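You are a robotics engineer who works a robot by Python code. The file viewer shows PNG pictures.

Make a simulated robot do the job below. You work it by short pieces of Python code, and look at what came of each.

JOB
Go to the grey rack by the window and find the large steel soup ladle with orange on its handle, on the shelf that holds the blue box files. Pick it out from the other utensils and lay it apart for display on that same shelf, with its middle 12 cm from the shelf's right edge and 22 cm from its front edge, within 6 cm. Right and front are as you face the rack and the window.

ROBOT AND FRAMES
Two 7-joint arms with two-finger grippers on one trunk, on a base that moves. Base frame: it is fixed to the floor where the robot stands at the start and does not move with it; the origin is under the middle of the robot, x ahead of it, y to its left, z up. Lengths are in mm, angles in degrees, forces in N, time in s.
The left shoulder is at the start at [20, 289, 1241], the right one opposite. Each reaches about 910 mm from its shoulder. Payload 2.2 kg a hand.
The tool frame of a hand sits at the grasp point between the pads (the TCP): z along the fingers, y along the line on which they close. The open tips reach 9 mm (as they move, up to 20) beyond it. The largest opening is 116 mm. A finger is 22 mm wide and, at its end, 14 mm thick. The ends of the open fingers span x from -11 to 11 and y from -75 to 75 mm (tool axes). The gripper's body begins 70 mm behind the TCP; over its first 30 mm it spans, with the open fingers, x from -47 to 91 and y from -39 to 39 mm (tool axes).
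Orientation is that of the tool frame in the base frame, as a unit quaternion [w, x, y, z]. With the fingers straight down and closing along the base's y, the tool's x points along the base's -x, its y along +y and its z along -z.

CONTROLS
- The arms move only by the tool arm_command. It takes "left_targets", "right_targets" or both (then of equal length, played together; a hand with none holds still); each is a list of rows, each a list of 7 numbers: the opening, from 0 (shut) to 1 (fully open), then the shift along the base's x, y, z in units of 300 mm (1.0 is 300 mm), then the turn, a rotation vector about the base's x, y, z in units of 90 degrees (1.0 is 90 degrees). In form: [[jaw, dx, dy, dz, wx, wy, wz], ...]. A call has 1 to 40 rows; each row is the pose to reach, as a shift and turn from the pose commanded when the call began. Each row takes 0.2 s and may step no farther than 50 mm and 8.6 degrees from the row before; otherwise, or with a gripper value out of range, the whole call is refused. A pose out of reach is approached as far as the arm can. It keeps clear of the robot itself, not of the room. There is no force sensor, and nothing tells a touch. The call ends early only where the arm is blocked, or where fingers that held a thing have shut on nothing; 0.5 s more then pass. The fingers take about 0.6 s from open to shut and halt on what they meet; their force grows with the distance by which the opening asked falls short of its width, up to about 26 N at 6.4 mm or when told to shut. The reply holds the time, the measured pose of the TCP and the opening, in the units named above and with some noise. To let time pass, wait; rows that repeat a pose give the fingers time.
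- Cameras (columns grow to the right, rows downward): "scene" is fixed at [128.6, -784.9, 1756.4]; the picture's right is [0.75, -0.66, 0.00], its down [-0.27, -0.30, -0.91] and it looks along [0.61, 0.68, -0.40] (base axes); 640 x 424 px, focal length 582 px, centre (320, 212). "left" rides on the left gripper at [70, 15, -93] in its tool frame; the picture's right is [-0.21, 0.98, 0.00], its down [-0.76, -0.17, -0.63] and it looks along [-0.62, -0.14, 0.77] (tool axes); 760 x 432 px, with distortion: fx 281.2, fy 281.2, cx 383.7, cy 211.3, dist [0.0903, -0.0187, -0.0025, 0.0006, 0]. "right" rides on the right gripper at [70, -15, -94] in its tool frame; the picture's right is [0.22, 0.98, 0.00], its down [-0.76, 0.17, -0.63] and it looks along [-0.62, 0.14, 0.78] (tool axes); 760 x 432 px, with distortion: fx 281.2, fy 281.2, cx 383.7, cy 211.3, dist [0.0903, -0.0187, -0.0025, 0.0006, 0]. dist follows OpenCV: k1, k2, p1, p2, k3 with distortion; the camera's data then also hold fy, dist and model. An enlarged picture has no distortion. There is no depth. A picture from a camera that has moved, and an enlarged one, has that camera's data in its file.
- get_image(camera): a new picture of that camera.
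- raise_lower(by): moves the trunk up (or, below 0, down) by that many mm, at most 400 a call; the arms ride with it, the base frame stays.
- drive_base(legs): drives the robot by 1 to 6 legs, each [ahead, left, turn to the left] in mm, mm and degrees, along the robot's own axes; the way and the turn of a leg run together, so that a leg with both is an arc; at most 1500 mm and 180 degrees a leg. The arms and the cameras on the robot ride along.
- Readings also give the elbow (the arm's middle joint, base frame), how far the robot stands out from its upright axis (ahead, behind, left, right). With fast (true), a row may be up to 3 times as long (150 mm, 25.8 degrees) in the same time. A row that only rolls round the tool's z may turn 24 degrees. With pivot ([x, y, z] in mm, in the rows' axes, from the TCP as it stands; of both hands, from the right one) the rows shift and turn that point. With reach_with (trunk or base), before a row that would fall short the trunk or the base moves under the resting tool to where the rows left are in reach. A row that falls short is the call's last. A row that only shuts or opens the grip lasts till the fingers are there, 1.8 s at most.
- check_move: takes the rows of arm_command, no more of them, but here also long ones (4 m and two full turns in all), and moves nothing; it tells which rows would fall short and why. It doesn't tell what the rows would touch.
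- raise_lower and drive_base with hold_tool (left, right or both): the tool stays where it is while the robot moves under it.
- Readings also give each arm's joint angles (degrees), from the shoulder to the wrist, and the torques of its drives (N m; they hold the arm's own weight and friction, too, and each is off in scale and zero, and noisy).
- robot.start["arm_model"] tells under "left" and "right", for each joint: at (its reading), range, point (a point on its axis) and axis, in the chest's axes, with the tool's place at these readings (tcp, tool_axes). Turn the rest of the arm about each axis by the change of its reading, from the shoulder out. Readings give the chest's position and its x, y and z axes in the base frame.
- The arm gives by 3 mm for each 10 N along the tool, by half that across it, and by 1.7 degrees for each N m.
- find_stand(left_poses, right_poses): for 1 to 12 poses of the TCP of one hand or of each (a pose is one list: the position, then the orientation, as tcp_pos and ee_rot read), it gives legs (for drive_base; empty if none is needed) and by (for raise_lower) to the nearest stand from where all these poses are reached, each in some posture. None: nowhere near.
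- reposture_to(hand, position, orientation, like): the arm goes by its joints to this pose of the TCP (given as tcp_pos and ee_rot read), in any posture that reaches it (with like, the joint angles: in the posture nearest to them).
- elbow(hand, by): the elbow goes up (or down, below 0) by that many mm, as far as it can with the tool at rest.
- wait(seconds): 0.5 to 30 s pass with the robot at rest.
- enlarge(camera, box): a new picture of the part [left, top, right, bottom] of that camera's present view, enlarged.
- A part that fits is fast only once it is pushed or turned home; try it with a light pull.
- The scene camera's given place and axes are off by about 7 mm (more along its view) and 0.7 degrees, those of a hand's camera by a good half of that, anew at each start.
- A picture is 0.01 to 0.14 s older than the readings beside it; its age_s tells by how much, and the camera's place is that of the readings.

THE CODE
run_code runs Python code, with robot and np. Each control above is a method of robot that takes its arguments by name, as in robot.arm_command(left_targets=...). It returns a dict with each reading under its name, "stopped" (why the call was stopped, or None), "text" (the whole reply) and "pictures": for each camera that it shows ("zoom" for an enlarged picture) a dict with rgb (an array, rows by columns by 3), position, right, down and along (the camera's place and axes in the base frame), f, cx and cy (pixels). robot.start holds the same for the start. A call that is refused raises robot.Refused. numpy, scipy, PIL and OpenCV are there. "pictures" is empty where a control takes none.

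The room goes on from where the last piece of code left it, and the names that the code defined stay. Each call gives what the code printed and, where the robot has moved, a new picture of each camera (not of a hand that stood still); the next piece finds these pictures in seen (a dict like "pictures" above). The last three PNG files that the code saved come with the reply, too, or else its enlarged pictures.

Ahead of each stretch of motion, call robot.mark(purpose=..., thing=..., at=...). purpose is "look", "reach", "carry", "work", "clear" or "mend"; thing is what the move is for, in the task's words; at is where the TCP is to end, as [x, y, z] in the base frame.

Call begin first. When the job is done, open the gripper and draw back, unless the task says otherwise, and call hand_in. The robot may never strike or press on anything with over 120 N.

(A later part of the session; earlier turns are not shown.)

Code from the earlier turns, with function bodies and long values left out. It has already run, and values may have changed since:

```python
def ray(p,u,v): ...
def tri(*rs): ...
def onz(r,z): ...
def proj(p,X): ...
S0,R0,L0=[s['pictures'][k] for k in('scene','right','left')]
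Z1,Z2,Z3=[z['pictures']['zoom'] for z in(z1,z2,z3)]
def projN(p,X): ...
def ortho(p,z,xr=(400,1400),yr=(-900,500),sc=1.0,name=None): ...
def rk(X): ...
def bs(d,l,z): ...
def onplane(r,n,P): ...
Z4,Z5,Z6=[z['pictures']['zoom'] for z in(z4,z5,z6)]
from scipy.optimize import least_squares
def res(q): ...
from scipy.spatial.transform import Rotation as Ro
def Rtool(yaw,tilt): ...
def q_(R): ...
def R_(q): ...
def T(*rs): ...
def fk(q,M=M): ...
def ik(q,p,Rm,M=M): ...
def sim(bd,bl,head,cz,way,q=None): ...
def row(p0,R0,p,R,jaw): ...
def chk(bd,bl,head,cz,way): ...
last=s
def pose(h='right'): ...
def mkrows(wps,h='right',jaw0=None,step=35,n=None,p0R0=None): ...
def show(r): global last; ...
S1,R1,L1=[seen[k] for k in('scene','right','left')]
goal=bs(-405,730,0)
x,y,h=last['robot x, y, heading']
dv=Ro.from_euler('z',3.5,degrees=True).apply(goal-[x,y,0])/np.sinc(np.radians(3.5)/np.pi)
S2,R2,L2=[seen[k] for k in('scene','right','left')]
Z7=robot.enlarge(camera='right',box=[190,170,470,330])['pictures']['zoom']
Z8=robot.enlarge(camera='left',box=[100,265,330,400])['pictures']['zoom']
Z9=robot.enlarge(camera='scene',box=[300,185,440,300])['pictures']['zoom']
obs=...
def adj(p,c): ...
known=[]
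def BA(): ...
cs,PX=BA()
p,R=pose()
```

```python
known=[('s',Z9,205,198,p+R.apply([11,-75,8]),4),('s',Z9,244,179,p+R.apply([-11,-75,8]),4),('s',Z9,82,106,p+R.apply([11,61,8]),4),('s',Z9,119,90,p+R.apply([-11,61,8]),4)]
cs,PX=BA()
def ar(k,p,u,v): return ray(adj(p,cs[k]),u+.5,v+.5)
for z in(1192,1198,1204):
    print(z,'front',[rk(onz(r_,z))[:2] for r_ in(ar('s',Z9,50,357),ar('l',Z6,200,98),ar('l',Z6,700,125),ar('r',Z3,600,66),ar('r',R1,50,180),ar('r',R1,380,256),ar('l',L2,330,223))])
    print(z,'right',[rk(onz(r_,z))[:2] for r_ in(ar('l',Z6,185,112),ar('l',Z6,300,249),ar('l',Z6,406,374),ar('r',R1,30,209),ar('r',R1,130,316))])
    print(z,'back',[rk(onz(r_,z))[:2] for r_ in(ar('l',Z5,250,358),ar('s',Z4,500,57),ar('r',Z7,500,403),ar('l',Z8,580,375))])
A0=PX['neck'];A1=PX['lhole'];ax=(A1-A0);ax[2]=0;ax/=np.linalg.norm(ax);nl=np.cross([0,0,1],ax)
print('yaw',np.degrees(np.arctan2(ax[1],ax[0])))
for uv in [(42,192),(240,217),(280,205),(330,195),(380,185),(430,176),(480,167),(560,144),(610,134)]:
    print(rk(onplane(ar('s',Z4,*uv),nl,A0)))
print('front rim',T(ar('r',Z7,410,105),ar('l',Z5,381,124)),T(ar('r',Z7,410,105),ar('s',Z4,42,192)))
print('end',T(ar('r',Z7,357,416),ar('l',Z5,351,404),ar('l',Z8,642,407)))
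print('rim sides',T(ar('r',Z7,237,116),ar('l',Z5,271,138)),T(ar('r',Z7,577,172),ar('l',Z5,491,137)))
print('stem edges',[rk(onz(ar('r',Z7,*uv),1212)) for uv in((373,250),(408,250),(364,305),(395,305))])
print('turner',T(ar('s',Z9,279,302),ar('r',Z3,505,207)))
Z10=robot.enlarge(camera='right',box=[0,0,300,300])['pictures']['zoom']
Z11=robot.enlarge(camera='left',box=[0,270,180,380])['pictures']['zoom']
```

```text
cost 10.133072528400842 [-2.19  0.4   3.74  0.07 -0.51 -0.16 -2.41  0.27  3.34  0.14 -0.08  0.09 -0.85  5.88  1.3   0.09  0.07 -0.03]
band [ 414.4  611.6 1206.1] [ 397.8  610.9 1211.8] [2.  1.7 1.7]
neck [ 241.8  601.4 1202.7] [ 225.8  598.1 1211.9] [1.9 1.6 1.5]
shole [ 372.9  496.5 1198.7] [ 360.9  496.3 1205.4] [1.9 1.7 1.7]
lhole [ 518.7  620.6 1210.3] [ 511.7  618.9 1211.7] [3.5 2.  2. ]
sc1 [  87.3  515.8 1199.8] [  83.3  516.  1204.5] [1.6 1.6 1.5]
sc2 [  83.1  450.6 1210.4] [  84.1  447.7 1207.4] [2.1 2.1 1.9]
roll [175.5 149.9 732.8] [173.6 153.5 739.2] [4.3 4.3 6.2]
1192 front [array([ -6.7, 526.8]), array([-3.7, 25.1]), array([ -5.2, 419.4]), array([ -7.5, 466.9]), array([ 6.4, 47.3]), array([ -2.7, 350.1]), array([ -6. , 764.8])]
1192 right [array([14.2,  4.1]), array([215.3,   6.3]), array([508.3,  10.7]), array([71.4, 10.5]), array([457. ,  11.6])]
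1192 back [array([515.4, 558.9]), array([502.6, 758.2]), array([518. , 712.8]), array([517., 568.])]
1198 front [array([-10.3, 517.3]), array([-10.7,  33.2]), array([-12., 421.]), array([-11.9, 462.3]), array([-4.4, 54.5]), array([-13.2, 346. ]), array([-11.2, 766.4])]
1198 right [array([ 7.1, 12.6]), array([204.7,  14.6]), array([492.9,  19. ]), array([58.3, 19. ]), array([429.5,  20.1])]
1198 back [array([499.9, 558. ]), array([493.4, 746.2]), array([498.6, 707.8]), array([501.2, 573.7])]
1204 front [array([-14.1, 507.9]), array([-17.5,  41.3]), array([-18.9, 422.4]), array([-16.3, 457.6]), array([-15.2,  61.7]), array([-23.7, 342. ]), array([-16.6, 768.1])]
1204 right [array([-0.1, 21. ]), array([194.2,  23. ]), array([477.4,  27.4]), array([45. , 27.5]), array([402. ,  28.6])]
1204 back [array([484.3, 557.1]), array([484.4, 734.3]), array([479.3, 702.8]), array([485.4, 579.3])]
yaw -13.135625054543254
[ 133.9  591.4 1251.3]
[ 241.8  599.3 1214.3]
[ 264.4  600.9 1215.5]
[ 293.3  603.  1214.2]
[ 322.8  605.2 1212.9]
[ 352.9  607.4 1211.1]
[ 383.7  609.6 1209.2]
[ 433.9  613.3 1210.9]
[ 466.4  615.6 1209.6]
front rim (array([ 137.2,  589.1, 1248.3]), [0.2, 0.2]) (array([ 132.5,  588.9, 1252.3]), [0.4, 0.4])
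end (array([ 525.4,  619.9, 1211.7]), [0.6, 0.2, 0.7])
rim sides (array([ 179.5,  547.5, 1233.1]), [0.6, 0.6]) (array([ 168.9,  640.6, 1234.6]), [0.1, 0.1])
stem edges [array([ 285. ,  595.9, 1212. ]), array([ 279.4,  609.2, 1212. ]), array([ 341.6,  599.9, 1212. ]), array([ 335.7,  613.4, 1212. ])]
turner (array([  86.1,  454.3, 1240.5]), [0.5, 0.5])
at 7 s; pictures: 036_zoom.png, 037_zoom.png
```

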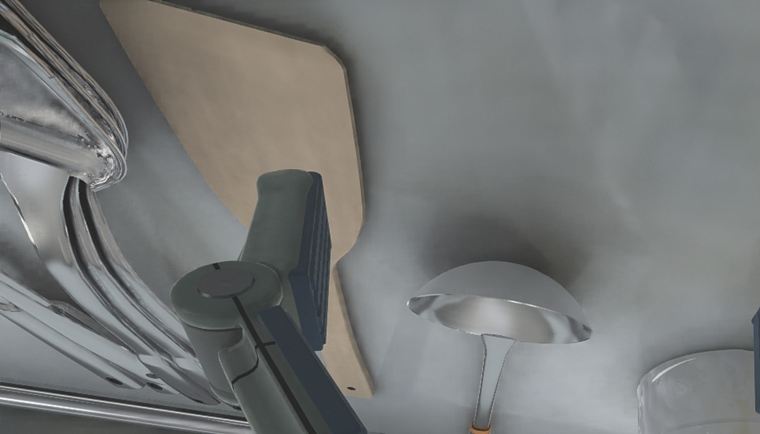

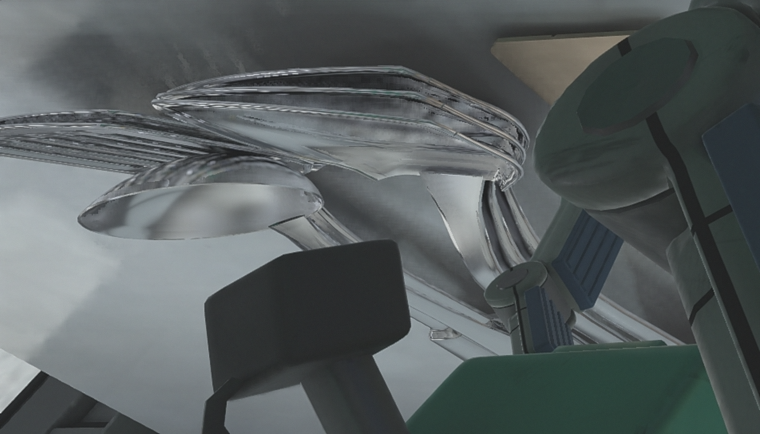

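```python
Rg=Rtool(-13.1,14)
hov=bs(306,604.2,1252)
rr=mkrows([(bs(170,598,1280),Rg,.95),(bs(260,601,1274),Rg,.5),(hov,Rg,.34)],jaw0=1)
c=robot.check_move(right_targets=rr);print(len(rr),c['text'])
if 'every row' in c['text']:
    robot.mark(purpose='reach',thing='large steel soup ladle with orange on its handle',at=[float(x) for x in bs(310,604.5,1223)])
    show(robot.arm_command(right_targets=rr))
    Z12=robot.enlarge(camera='right',box=[240,100,500,330])['pictures']['zoom']
    Z13=robot.enlarge(camera='scene',box=[370,185,480,258])['pictures']['zoom']
    Z14=robot.enlarge(camera='left',box=[210,315,340,400])['pictures']['zoom']
```

```text
9 every row is in reach
clock: 8.9
left_tcp_pos: [634.6, 328.2, 1399.0]
left_ee_rot: [0.0, 0.059, 0.998, 0.002]
left_width: 114.5
left_joint angles: [158.1, 23.3, 82.3, 106.4, -25.1, -93.4, 80.6]
left_joint torques: [10.78, 1.58, 2.38, -7.3, 0.03, 0.13, 0.21]
left_elbow: [600.8, 663.2, 1558.2]
right_tcp_pos: [1045.0, -53.8, 1250.7]
right_ee_rot: [0.119, 0.111, 0.987, -0.015]
right_width: 37.5
right_joint angles: [127.1, 18.3, 49.9, 57.9, -54.8, -78.0, 33.7]
right_joint torques: [18.74, -1.19, 7.29, -4.58, -0.27, 0.38, 0.1]
right_elbow: [667.1, -136.3, 1435.6]
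right joints allow a turn about the tool's z of: [180.0, -210.0]
trunk travel left (down, up): [-384.0, 106.0]
robot x, y, heading: [399.7, 280.9, -6.6]
stands out: [707.0, 309.0, 467.0, 464.0]
chest position: [404.3, 278.9, 1239.4]
chest axes: [[0.9933, -0.1154, -0.0038], [0.1154, 0.9933, 0.0005], [0.0037, -0.0009, 1.0]]
rack: tcp [ 308.   605.2 1250.7] elbow [ -28.3  414.  1435.6] left [-197.5  847.8 1399. ] base [-407.7  732.8    0. ]
at 9 s; pictures: scene, right, 040_zoom.png, 041_zoom.png, 042_zoom.png
```

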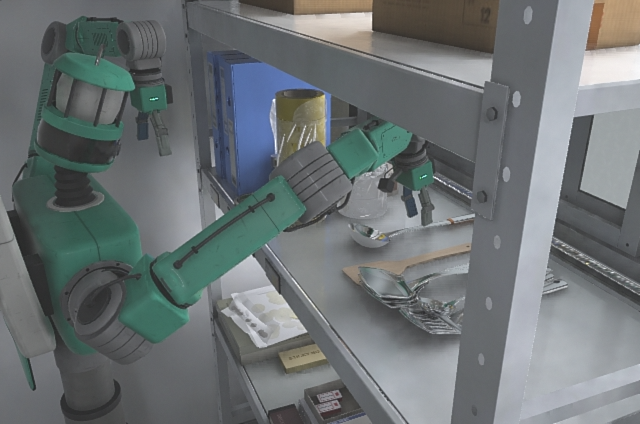

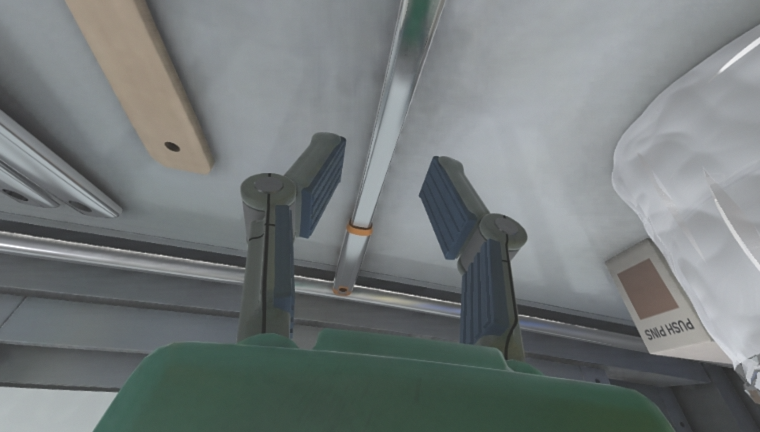

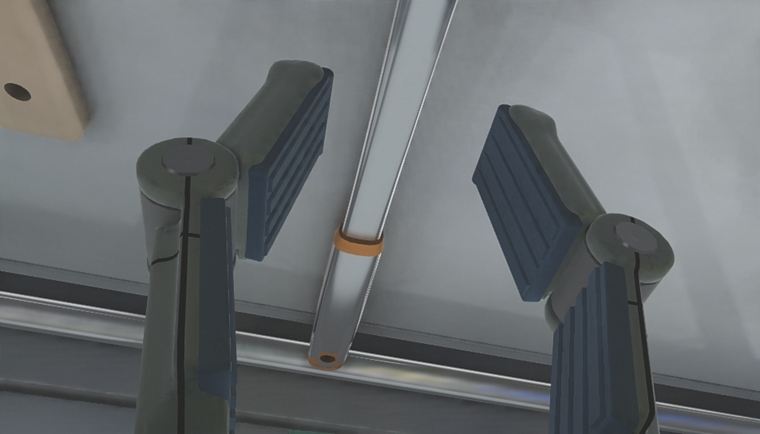

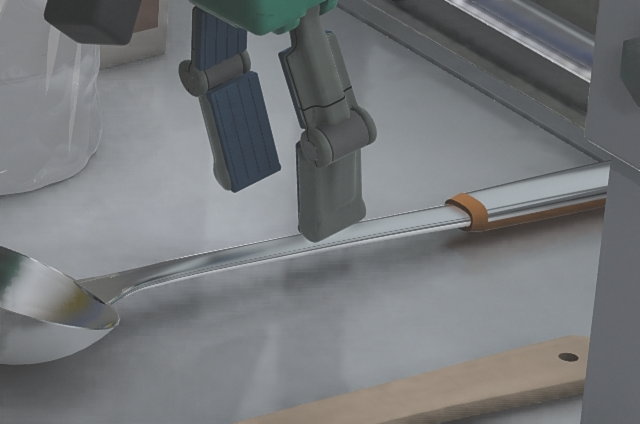

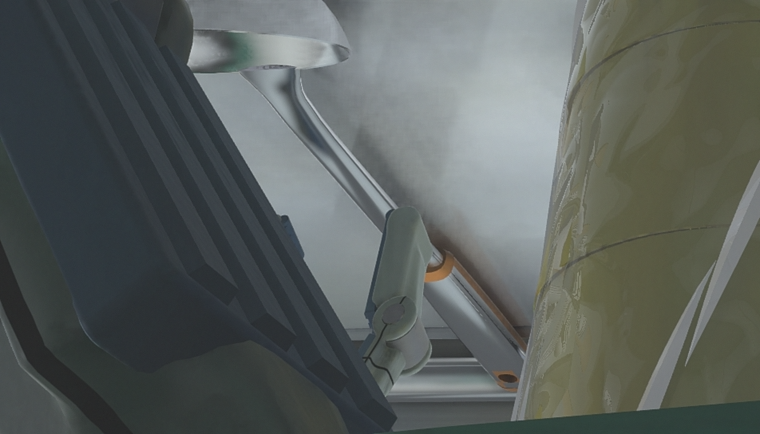

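```python
R3=seen['right']
obs['band']+=[('r',Z12,357,250),('s',Z13,464,198)]
obs['shole']+=[('r',Z12,17,91),('s',Z13,568,356)]
obs['lhole']+=[('r',Z12,327,358),('l',Z14,507,378)]
obs['neck']+=[('l',Z14,270,68)]
obs['tipL']=[('r',Z12,501,106),('s',Z13,234,192),('l',Z14,389,211)]
obs['tipL2']=[('r',Z12,472,179),('s',Z13,281,168)]
known=[]
cs,PX=BA()
p,R=pose()
for n in('tipL','tipL2'): print(n,R.inv().apply(PX[n]-p))
print('tipR',R.inv().apply(onz(ar('r',Z12,333,71),PX['tipL'][2])-p),rk(onz(ar('r',Z12,333,71),PX['tipL'][2])))
A0=PX['neck'];A1=PX['lhole'];ax=(A1-A0);ax[2]=0;ax/=np.linalg.norm(ax);nl=np.cross([0,0,1],ax)
print('yaw',np.degrees(np.arctan2(ax[1],ax[0])))
for uv in [(280,205),(330,195),(380,185),(430,176)]: print(rk(onplane(ar('s',Z4,*uv),nl,A0)))
print('stem edges',[rk(onz(ar('r',Z12,*uv),1212)) for uv in((397,2),(457,2),(372,110),(422,110),(349,200),(392,200))])
print('spat thick',rk(onz(ar('r',Z10,347,70),PX['sc1'][2])),[rk(onz(ar('r',R3,211,173),z)) for z in (1205,)],[rk(onz(ar('r',R3,215,166),z)) for z in (1196,1198,1200)])
for z in (1195,1198,1201): print(z,'back',[rk(onz(r_,z))[:2] for r_ in(ar('l',Z5,250,358),ar('s',Z4,500,57),ar('r',Z7,500,403),ar('l',Z8,580,375),ar('r',Z12,450,347))])
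```

```text
cost 22.266409692108674 [-4.3  -0.62 -1.6   0.08 -0.61 -0.18 -0.11 -1.92  4.82 -0.03 -0.13  0.12  1.74  3.79  0.67 -0.08 -0.04 -0.2 ]
band [ 413.8  611.4 1205.2] [ 394.5  612.2 1213.3] [1.9 2.1 2.2]
neck [ 235.6  597.4 1207.3] [ 221.3  599.1 1213.4] [1.8 2.1 2. ]
shole [ 369.7  493.6 1200. ] [ 357.8  497.4 1206.7] [1.8 2.1 2.2]
lhole [ 520.2  619.8 1209.5] [ 513.2  620.3 1211.5] [2.5 2.2 2.3]
sc1 [  87.3  515.8 1199.8] [  80.8  517.9 1204.9] [1.9 2.1 2.1]
sc2 [  83.1  450.6 1210.4] [  84.1  449.4 1206.1] [2.2 2.3 2.2]
roll [175.5 149.9 732.8] [175.5 154.1 737.4] [4.3 4.4 6.3]
tipL [ 307.8  622.5 1224.4] [ 297.1  625.8 1229.3] [1.8 2.1 2.1]
tipL2 [ 337.6  631.  1220.7] [ 318.7  627.4 1234.1] [2.1 2.1 2.3]
tipL [14.05479287 21.51431716 18.46755196]
tipL2 [-8.12131299 21.41691003 18.98786391]
tipR [ 14.14102366 -18.05526559  18.62709946] [ 300.1  586.4 1229.3]
yaw -13.136984197265141
[ 260.7  601.9 1217. ]
[ 289.7  604.  1215.7]
[ 319.2  606.2 1214.5]
[ 349.4  608.4 1212.7]
stem edges [array([ 289.7,  597.3, 1212. ]), array([ 285.3,  610.4, 1212. ]), array([ 324.4,  599.7, 1212. ]), array([ 319.6,  613.1, 1212. ]), array([ 367.6,  602. , 1212. ]), array([ 362.3,  616.1, 1212. ])]
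spat thick [  83.7  521.6 1204.9] [array([ 376.1,  512.2, 1205. ])] [array([ 379.5,  510.4, 1196. ]), array([ 377. ,  511.7, 1198. ]), array([ 374.6,  512.8, 1200. ])]
1195 back [array([508.4, 559.8]), array([497. , 756.9]), array([507. , 712.2]), array([508.7, 572.5]), array([508.8, 691.6])]
1198 back [array([500.6, 559.4]), array([492.5, 750.9]), array([497.3, 709.7]), array([500.8, 575.2]), array([502.1, 689.1])]
1201 back [array([492.7, 558.9]), array([487.9, 745. ]), array([487.5, 707.2]), array([492.8, 578.1]), array([495.5, 686.7])]
at 9 s; pictures: none, as the robot has not moved
```

```python
G=bs(312,604.2,1225.5)
rr=mkrows([(G,Rg,.34)],n=3)
rr+=[[0.]+rr[-1][1:]]
robot.mark(purpose='reach',thing='large steel soup ladle with orange on its handle',at=[float(x) for x in G])
show(robot.arm_command(right_targets=rr))
Z15=robot.enlarge(camera='right',box=[240,100,500,330])['pictures']['zoom']
Z16=robot.enlarge(camera='scene',box=[340,185,480,278])['pictures']['zoom']
```

```text
clock: 10.8
left_tcp_pos: [634.8, 328.2, 1399.0]
left_ee_rot: [0.0, 0.058, 0.998, 0.001]
left_width: 114.5
left_joint angles: [158.0, 23.3, 82.3, 106.4, -25.1, -93.4, 80.6]
left_joint torques: [10.59, 1.28, 2.31, -7.46, 0.01, 0.04, 0.19]
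left_elbow: [600.8, 663.2, 1558.2]
right_tcp_pos: [1047.2, -55.5, 1226.8]
right_ee_rot: [0.12, 0.115, 0.986, -0.011]
right_width: 12.9
right_joint angles: [126.1, 19.0, 48.7, 60.4, -55.2, -74.6, 35.3]
right_joint torques: [18.5, -1.21, 7.78, -5.17, -0.25, 0.31, 0.07]
right_elbow: [671.0, -141.1, 1431.0]
right joints allow a turn about the tool's z of: [180.0, -210.0]
trunk travel left (down, up): [-384.0, 106.0]
robot x, y, heading: [399.7, 280.9, -6.6]
stands out: [709.0, 309.0, 467.0, 470.0]
chest position: [404.3, 278.8, 1239.4]
chest axes: [[0.9933, -0.1153, -0.0038], [0.1153, 0.9933, 0.0006], [0.0037, -0.001, 1.0]]
rack: tcp [ 310.6  604.2 1226.8] elbow [ -23.1  410.6 1431. ] left [-197.3  847.9 1399. ] base [-407.7  732.8    0. ]
at 11 s; pictures: scene, right, 045_zoom.png, 046_zoom.png
```

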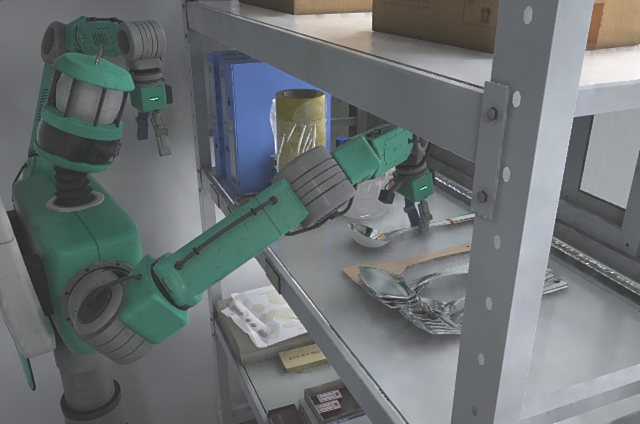

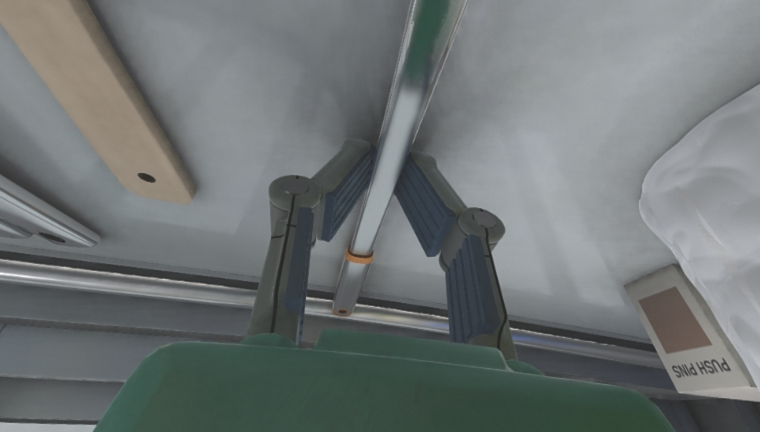

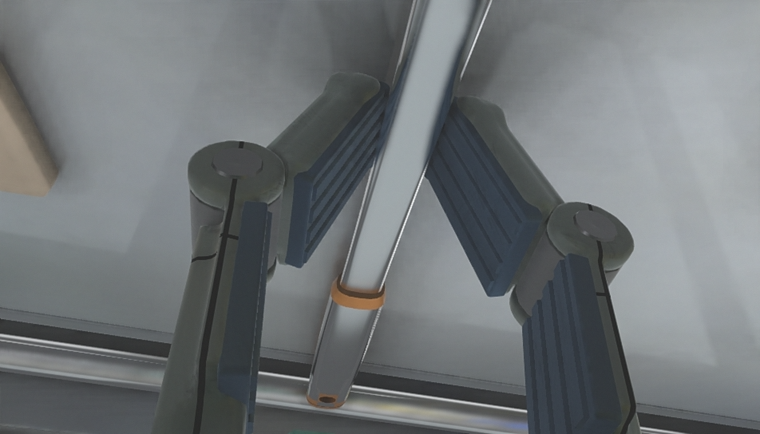

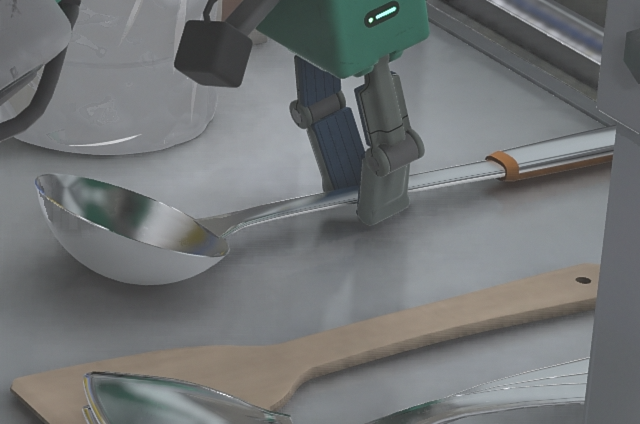

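```python
Gm,RGm=pose()
U=bs(300,598,1297)
rr=mkrows([(bs(310,604,1255),RGm,0),(U,RGm,0)],n=5)
robot.mark(purpose='carry',thing='large steel soup ladle with orange on its handle',at=[float(x) for x in bs(192,138,1227)])
show(robot.arm_command(right_targets=rr))
Z17=robot.enlarge(camera='right',box=[240,100,500,330])['pictures']['zoom']
Z18=robot.enlarge(camera='scene',box=[320,150,560,340])['pictures']['zoom']
sim(-407.7,732.8,-6.6,1240,[(275,450,1297,-14.5,14),(235,250,1297,-16,14),(200,150,1275,-17.3,14),(192,138,1227,-17.3,14),(160,145,1290,-17.3,14),(50,170,1290,-17.3,14),(-60,250,1290,-17.3,14)],q=np.array(last['right_joint angles']))
```

```text
clock: 12.3
left_tcp_pos: [634.3, 328.8, 1399.2]
left_ee_rot: [0.0, 0.058, 0.998, 0.001]
left_width: 114.5
left_joint angles: [158.0, 23.3, 82.3, 106.5, -25.1, -93.3, 80.6]
left_joint torques: [9.91, 1.51, 2.33, -7.59, 0.01, 0.04, 0.16]
left_elbow: [600.8, 663.2, 1558.2]
right_tcp_pos: [1035.7, -59.3, 1295.9]
right_ee_rot: [0.122, 0.116, 0.986, -0.014]
right_width: 12.9
right_joint angles: [130.0, 18.2, 51.0, 55.3, -53.9, -82.4, 32.5]
right_joint torques: [18.37, -2.87, 7.57, -5.27, -0.24, 0.46, 0.04]
right_elbow: [657.1, -130.3, 1452.2]
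right joints allow a turn about the tool's z of: [150.0, -210.0]
trunk travel left (down, up): [-384.0, 106.0]
robot x, y, heading: [399.7, 280.9, -6.6]
stands out: [698.0, 309.0, 467.0, 463.0]
chest position: [404.5, 278.7, 1239.5]
chest axes: [[0.9933, -0.1153, -0.004], [0.1153, 0.9933, 0.0006], [0.0039, -0.0011, 1.0]]
rack: tcp [ 300.7  597.1 1295.9] elbow [ -39.6  416.8 1452.2] left [-197.9  848.3 1399.2] base [-407.7  732.8    0. ]
(275, 450, 1297) [138.  36.  46.  69. -58. -82.  28.] 0.0 sh [-329.  453. 1238.] el [ -76.  301. 1452.] wr [ 225.  448. 1498.]
(235, 250, 1297) [148.  55.  40.  69. -66. -88.  12.] 0.0 sh [-329.  453. 1238.] el [-138.  197. 1416.] wr [ 185.  249. 1498.]
(200, 150, 1275) [154.  65.  36.  68. -73. -91.   4.] 0.2 sh [-329.  453. 1238.] el [-174.  154. 1380.] wr [ 150.  150. 1476.]
(192, 138, 1227) [155.  71.  34.  74. -76. -88.   6.] 0.0 sh [-329.  453. 1238.] el [-187.  136. 1351.] wr [ 142.  138. 1428.]
(160, 145, 1290) [163.  70.  35.  75. -77. -97.   7.] 0.1 sh [-329.  453. 1238.] el [-203.  134. 1364.] wr [ 110.  145. 1492.]
(50, 170, 1290) [ 170.   88.   50.   98.  -86. -115.   20.] 18.3 sh [-329.  453. 1238.] el [-236.  101. 1273.] wr [  14.  173. 1488.]
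(-60, 250, 1290) [ 170.   90.   57.  122.  -73. -115.   46.] 74.8 sh [-329.  453. 1238.] el [-241.   99. 1259.] wr [ -68.  286. 1480.]
at 12 s; pictures: scene, right, 049_zoom.png, 050_zoom.png
```

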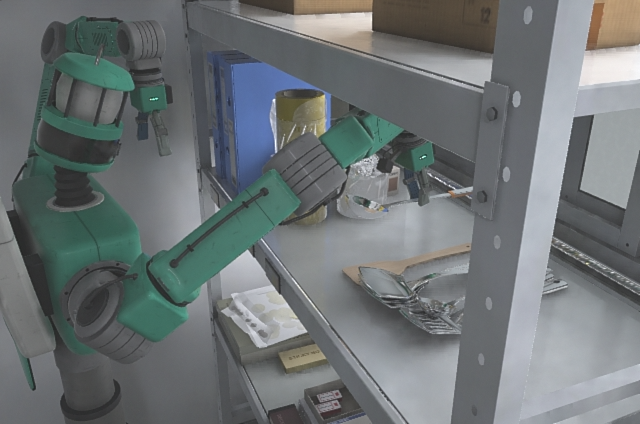

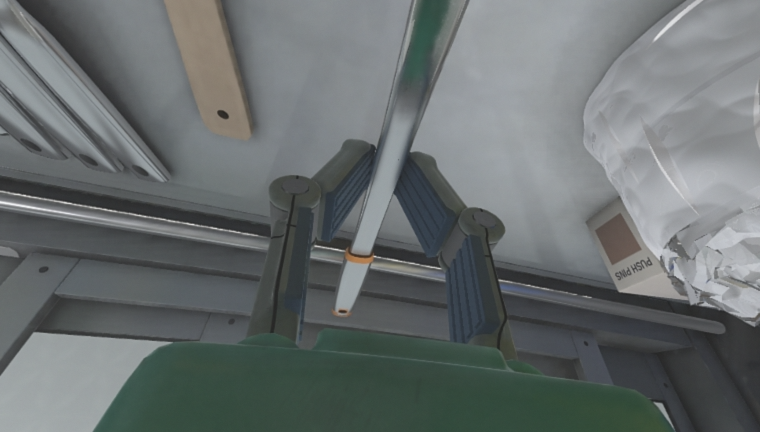

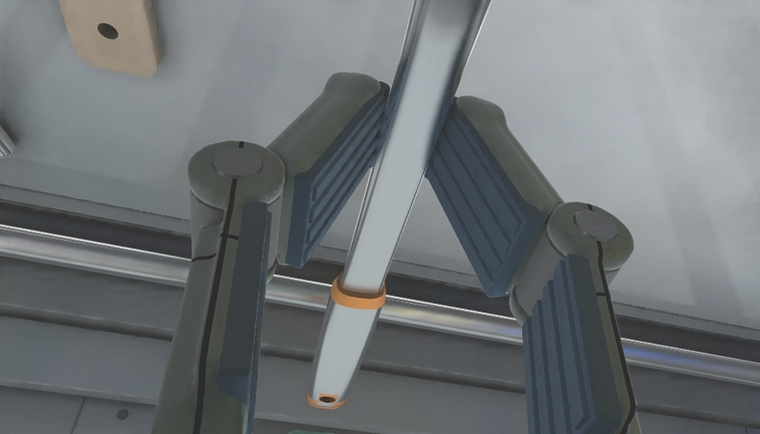

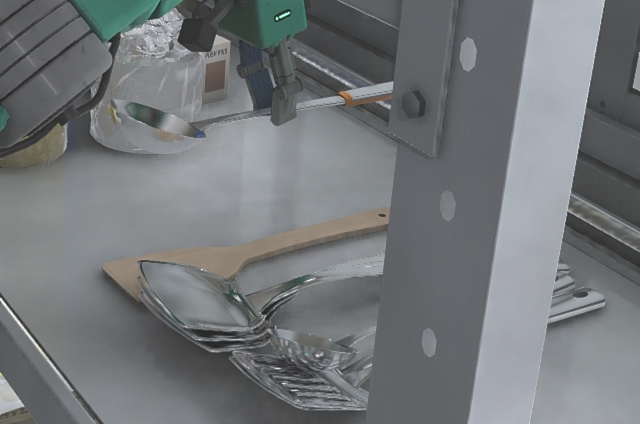

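```python
def Ry(d): return Ro.from_euler('z',d,degrees=True)*RGm
Pl=bs(188,140,1228)
rr=mkrows([(bs(280,450,1298),Ry(-1.3),0),(bs(235,260,1298),Ry(-3),0),(bs(200,165,1288),Ry(-3.9),0),(bs(189,142,1255),Ry(-4.1),0),(Pl,Ry(-4.1),0)],step=34)
c=robot.check_move(right_targets=rr);print(len(rr),c['text'])
if 'every row' in c['text']:
    robot.mark(purpose='carry',thing='large steel soup ladle with orange on its handle',at=[float(x) for x in Pl])
    show(robot.arm_command(right_targets=rr))
    Z19=robot.enlarge(camera='right',box=[240,100,500,330])['pictures']['zoom']
    Z20=robot.enlarge(camera='scene',box=[370,245,640,424])['pictures']['zoom']
    Z21=robot.enlarge(camera='left',box=[0,200,200,380])['pictures']['zoom']
```

```text
20 every row is in reach
clock: 17.2
left_tcp_pos: [633.8, 326.2, 1398.6]
left_ee_rot: [0.0, 0.058, 0.998, 0.001]
left_width: 114.5
left_joint angles: [157.9, 23.8, 82.1, 106.7, -25.2, -93.5, 80.3]
left_joint torques: [10.61, 1.09, 2.41, -7.53, 0.04, 0.04, 0.21]
left_elbow: [599.9, 667.3, 1559.5]
right_tcp_pos: [789.3, -462.5, 1229.4]
right_ee_rot: [0.121, 0.148, 0.982, -0.015]
right_width: 12.9
right_joint angles: [157.2, 71.1, 33.1, 75.7, -76.5, -88.7, 6.7]
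right_joint torques: [10.25, -27.27, 12.17, -1.67, -0.09, 0.64, 0.08]
right_elbow: [424.5, -355.3, 1354.6]
right joints allow a turn about the tool's z of: [170.0, -170.0]
trunk travel left (down, up): [-384.0, 106.0]
robot x, y, heading: [399.7, 280.9, -6.6]
stands out: [501.0, 310.0, 466.0, 732.0]
chest position: [402.4, 274.6, 1239.4]
chest axes: [[0.9933, -0.1153, -0.0027], [0.1153, 0.9933, 0.0035], [0.0023, -0.0038, 1.0]]
rack: tcp [ 185.4  138.9 1229.4] elbow [-194.8  132.8 1354.6] left [-197.6  845.7 1398.6] base [-407.7  732.8    0. ]
at 17 s; pictures: scene, right, 054_zoom.png, 055_zoom.png, 056_zoom.png
```

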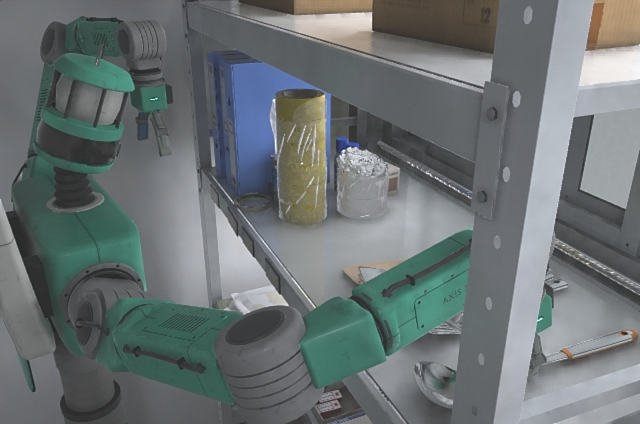

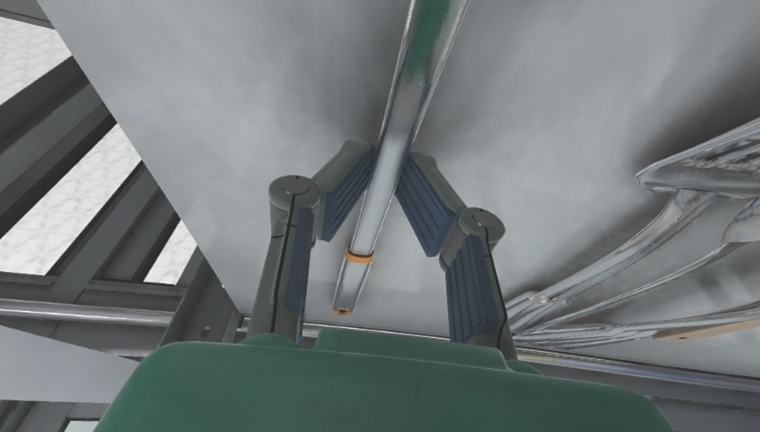

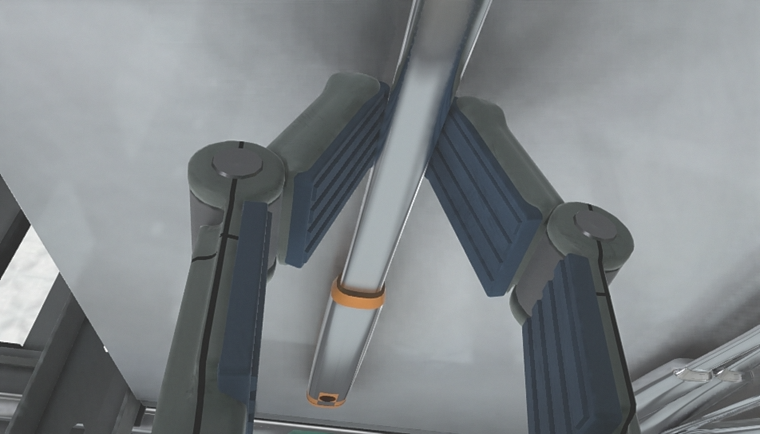

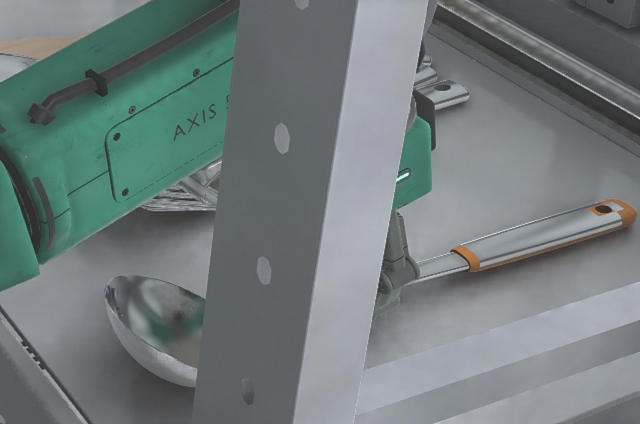

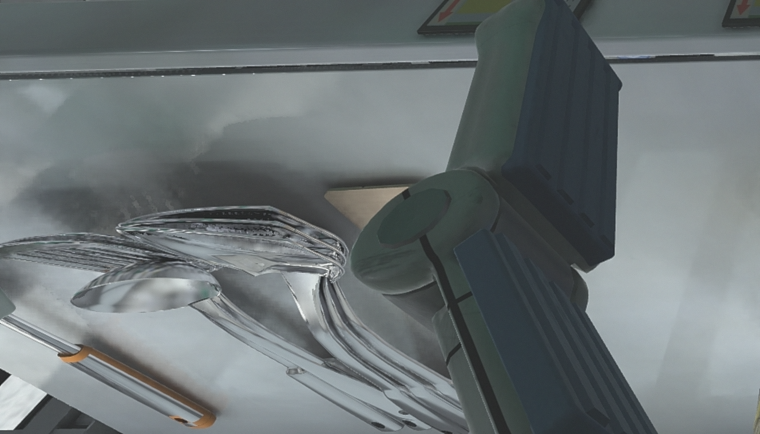

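```python
R4=seen['right']
print('right edge',[rk(onz(ar('r',R4,*uv),1200)) for uv in((57,30),(115,121),(180,219),(232,303))])
print('front edge',[rk(onz(ar('s',Z20,*uv),1200)) for uv in((5,313),(85,415))],[rk(onz(ar('l',Z21,*uv),1200)) for uv in((10,77),(400,68))])
print('hole',T(ar('s',Z20,603,209),ar('r',Z19,328,399),ar('l',Z21,178,419)))
print('band',T(ar('s',Z20,463,250),ar('r',Z19,357,303),ar('l',Z21,69,359)))
print('turner corner',rk(onz(ar('r',R4,637,175),1210)))
p,R=pose()
for nm,X in (('bowl tip',bs(131,591,1251)),('end',bs(526,620,1210))): print(nm,rk(p+(R*RGm.inv()).apply(X-Gm)))
for end in [(60,200,1290),(20,300,1290),(-60,420,1290)]:
    rr=mkrows([(p+[0,0,40],R,.45),(bs(160,145,1290),R,.45),(bs(*end),R,.45)])
    print(end,robot.check_move(right_targets=rr)['text'])
```

```text
right edge [array([ 165.8,   22.6, 1200. ]), array([ 202.6,   21.7, 1200. ]), array([ 280.5,   21.9, 1200. ]), array([ 453.2,   21. , 1200. ])]
front edge [array([ -14.7,  222.7, 1200. ]), array([ -14.8,  129.7, 1200. ])] [array([ -13.4,  321.2, 1200. ]), array([ -13. ,  541.1, 1200. ])]
hole (array([ 386.7,  140.2, 1216.2]), [2.0, 2.4, 0.9])
band (array([ 267. ,  140.7, 1218.8]), [1.0, 0.5, 0.7])
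turner corner [ 165.5  248.7 1210. ]
bowl tip [   5.3  137.7 1253.1]
end [ 401.4  140.3 1213.2]
(60, 200, 1290) every row is in reach
(20, 300, 1290) every row is in reach
(-60, 420, 1290) every row is in reach
at 17 s; pictures: scene
```

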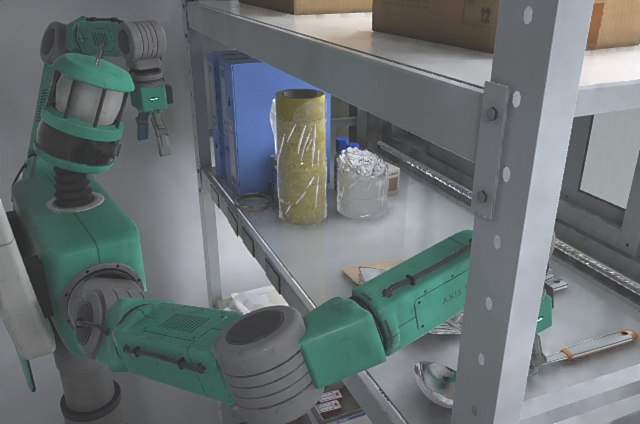

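```python
p,R=pose()
robot.mark(purpose='carry',thing='large steel soup ladle with orange on its handle',at=[float(x) for x in p+[0,0,-3]])
show(robot.arm_command(right_targets=[[0,0,0,-3/300,0,0,0],[.45,0,0,-3/300,0,0,0]]))
Z22=robot.enlarge(camera='scene',box=[370,245,640,424])['pictures']['zoom']
out=[(183,140,1265),(155,160,1296),(50,300,1298),(-70,440,1298)]
sim(-407.7,732.8,-6.6,1240,[o+(-17.3,14) for o in out],q=np.array(last['right_joint angles']))
p,R=pose()
rr=mkrows([(bs(*o),R,j) for o,j in zip(out,(.45,.6,1,1))],jaw0=.45)
print(len(rr),robot.check_move(right_targets=rr)['text'])
```

```text
clock: 18.1
left_tcp_pos: [633.6, 326.4, 1398.6]
left_ee_rot: [0.0, 0.058, 0.998, 0.001]
left_width: 114.5
left_joint angles: [157.9, 23.8, 82.1, 106.6, -25.2, -93.5, 80.3]
left_joint torques: [10.27, 0.96, 2.36, -7.54, 0.03, 0.04, 0.19]
left_elbow: [599.9, 667.3, 1559.5]
right_tcp_pos: [789.9, -461.4, 1226.1]
right_ee_rot: [0.12, 0.148, 0.982, -0.014]
right_width: 50.6
right_joint angles: [157.0, 71.2, 33.0, 75.8, -76.5, -88.3, 6.8]
right_joint torques: [9.16, -26.07, 11.42, -1.63, -0.05, 0.41, 0.02]
right_elbow: [423.5, -356.7, 1351.6]
right joints allow a turn about the tool's z of: [170.0, -180.0]
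trunk travel left (down, up): [-384.0, 106.0]
robot x, y, heading: [399.7, 280.9, -6.6]
stands out: [502.0, 310.0, 466.0, 739.0]
chest position: [402.2, 275.0, 1239.4]
chest axes: [[0.9933, -0.1153, -0.0025], [0.1153, 0.9933, 0.0033], [0.0021, -0.0035, 1.0]]
rack: tcp [ 185.6  140.1 1226.1] elbow [-195.3  131.1 1351.6] left [-197.9  845.8 1398.6] base [-407.7  732.8    0. ]
(183, 140, 1265) [158.  69.  34.  72. -75. -92.   5.] 0.0 sh [-329.  453. 1238.] el [-190.  141. 1367.] wr [ 133.  140. 1466.]
(155, 160, 1296) [165.  70.  34.  78. -76. -97.  10.] 0.0 sh [-329.  453. 1238.] el [-206.  135. 1369.] wr [ 105.  160. 1498.]
(50, 300, 1298) [ 170.   78.   46.  111.  -73. -107.   41.] 0.0 sh [-329.  453. 1238.] el [-227.  115. 1331.] wr [  -0.  300. 1500.]
(-70, 440, 1298) [ 170.   68.   58.  133.  -54. -100.   71.] 0.0 sh [-329.  453. 1238.] el [-226.  138. 1392.] wr [-120.  440. 1500.]
17 every row is in reach
at 18 s; pictures: scene, right, 063_zoom.png
```

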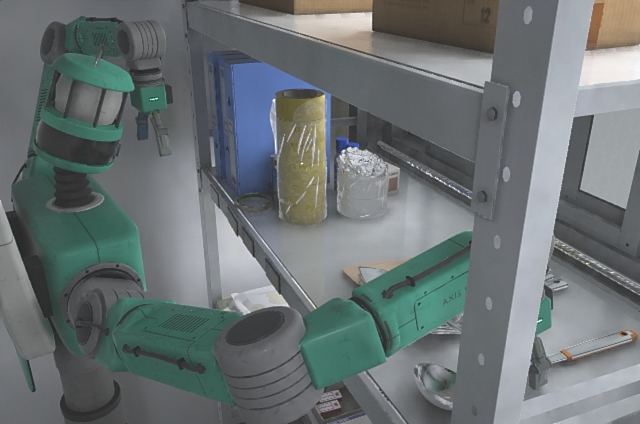

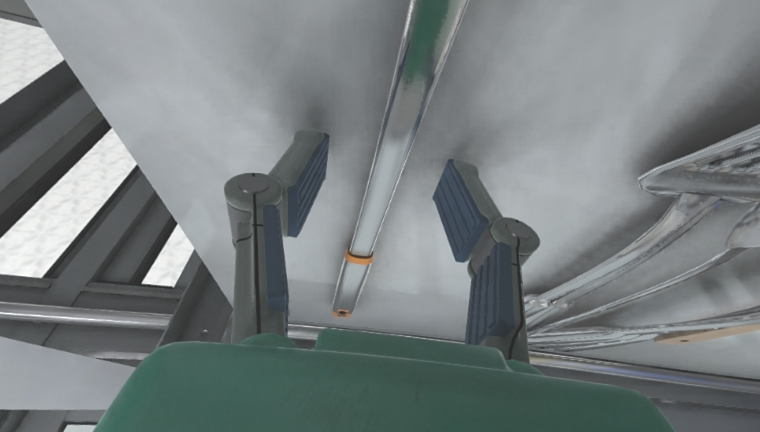

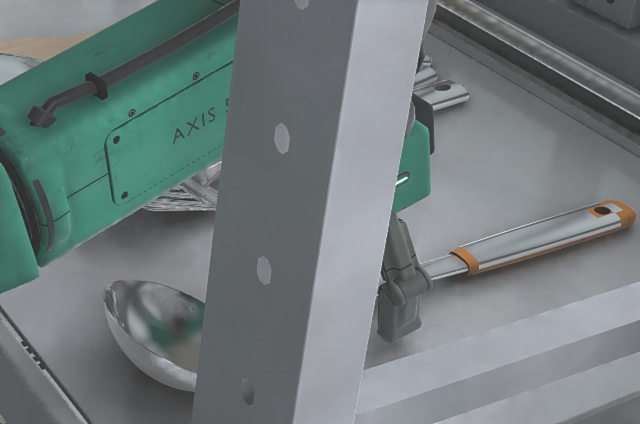

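```python
out=[(183,140,1262),(155,160,1292),(50,300,1293),(-70,440,1293)]
rr=mkrows([(bs(*o),R,j) for o,j in zip(out,(.45,.6,1,1))],jaw0=.45)
c=robot.check_move(right_targets=rr);print(c['text'])
if 'every row' in c['text']:
    robot.mark(purpose='clear',thing='large steel soup ladle with orange on its handle',at=[float(x) for x in bs(*out[-1])])
    show(robot.arm_command(right_targets=rr))
    Z23=robot.enlarge(camera='scene',box=[370,245,640,424])['pictures']['zoom']
    Z24=robot.enlarge(camera='scene',box=[320,170,600,355])['pictures']['zoom']
    Z25=robot.enlarge(camera='left',box=[0,200,200,380])['pictures']['zoom']
```

```text
every row is in reach
clock: 22.0
left_tcp_pos: [633.5, 326.5, 1398.6]
left_ee_rot: [0.0, 0.058, 0.998, 0.001]
left_width: 114.5
left_joint angles: [157.8, 23.4, 82.1, 106.3, -25.3, -93.5, 80.3]
left_joint torques: [10.53, 0.96, 2.24, -7.56, 0.02, 0.08, 0.21]
left_elbow: [600.9, 665.4, 1558.0]
right_tcp_pos: [634.4, -99.4, 1294.3]
right_ee_rot: [0.122, 0.15, 0.981, -0.015]
right_width: 113.6
right_joint angles: [158.4, 70.1, 71.0, 133.9, -55.5, -103.3, 74.5]
right_joint torques: [6.04, -14.78, 7.15, -4.93, -0.23, -0.04, 0.01]
right_elbow: [412.7, -345.6, 1379.8]
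right joints allow a turn about the tool's z of: [100.0, -250.0]
trunk travel left (down, up): [-384.0, 106.0]
robot x, y, heading: [399.7, 280.9, -6.6]
stands out: [312.0, 310.0, 466.0, 696.0]
chest position: [402.4, 277.4, 1238.3]
chest axes: [[0.9933, -0.1153, -0.0019], [0.1153, 0.9933, 0.0019], [0.0017, -0.0021, 1.0]]
rack: tcp [ -70.5  439.5 1294.3] elbow [-208.9  138.5 1379.8] left [-198.   845.9 1398.6] base [-407.7  732.8    0. ]
at 22 s; pictures: scene, right, 068_zoom.png, 069_zoom.png, 070_zoom.png
```

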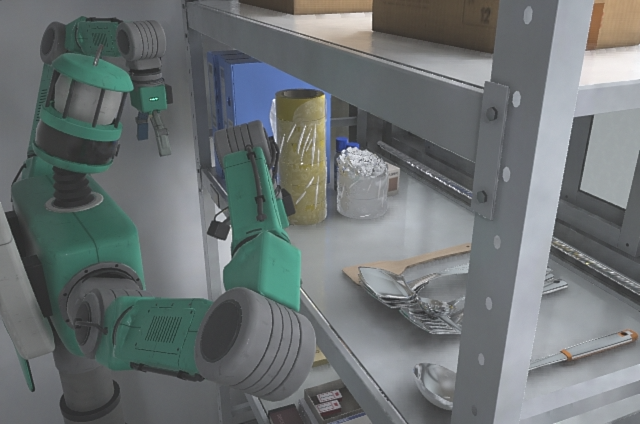

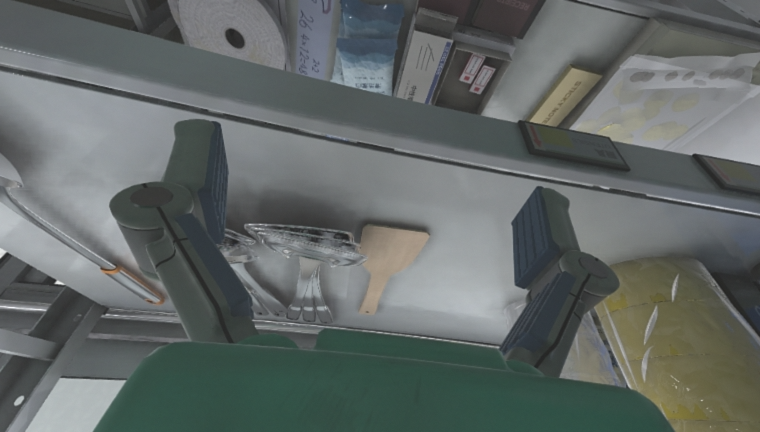

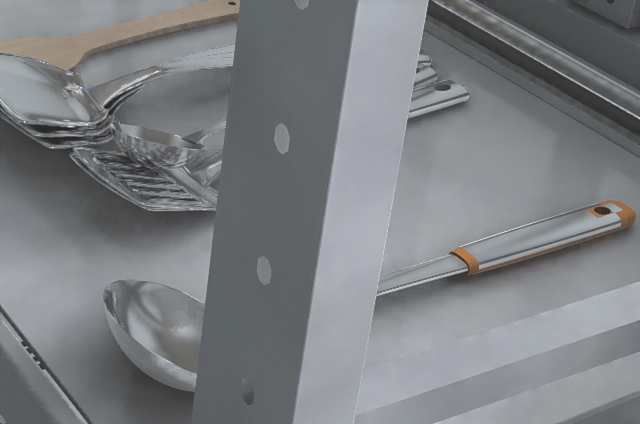

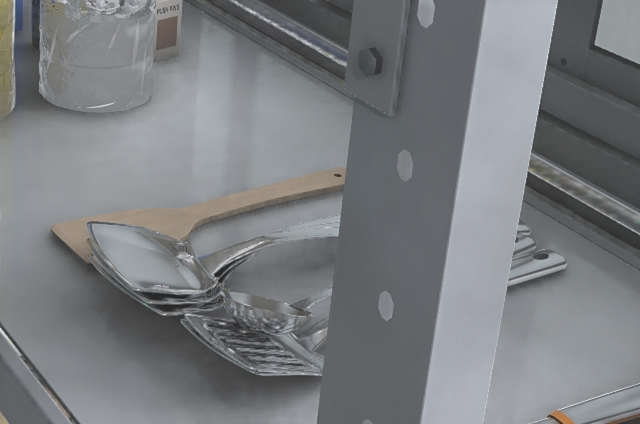

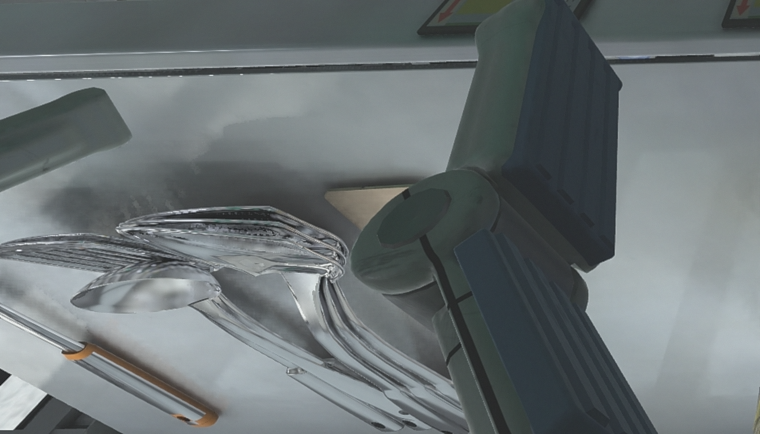

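Request:
hand_in()

```text
Handed in.
```

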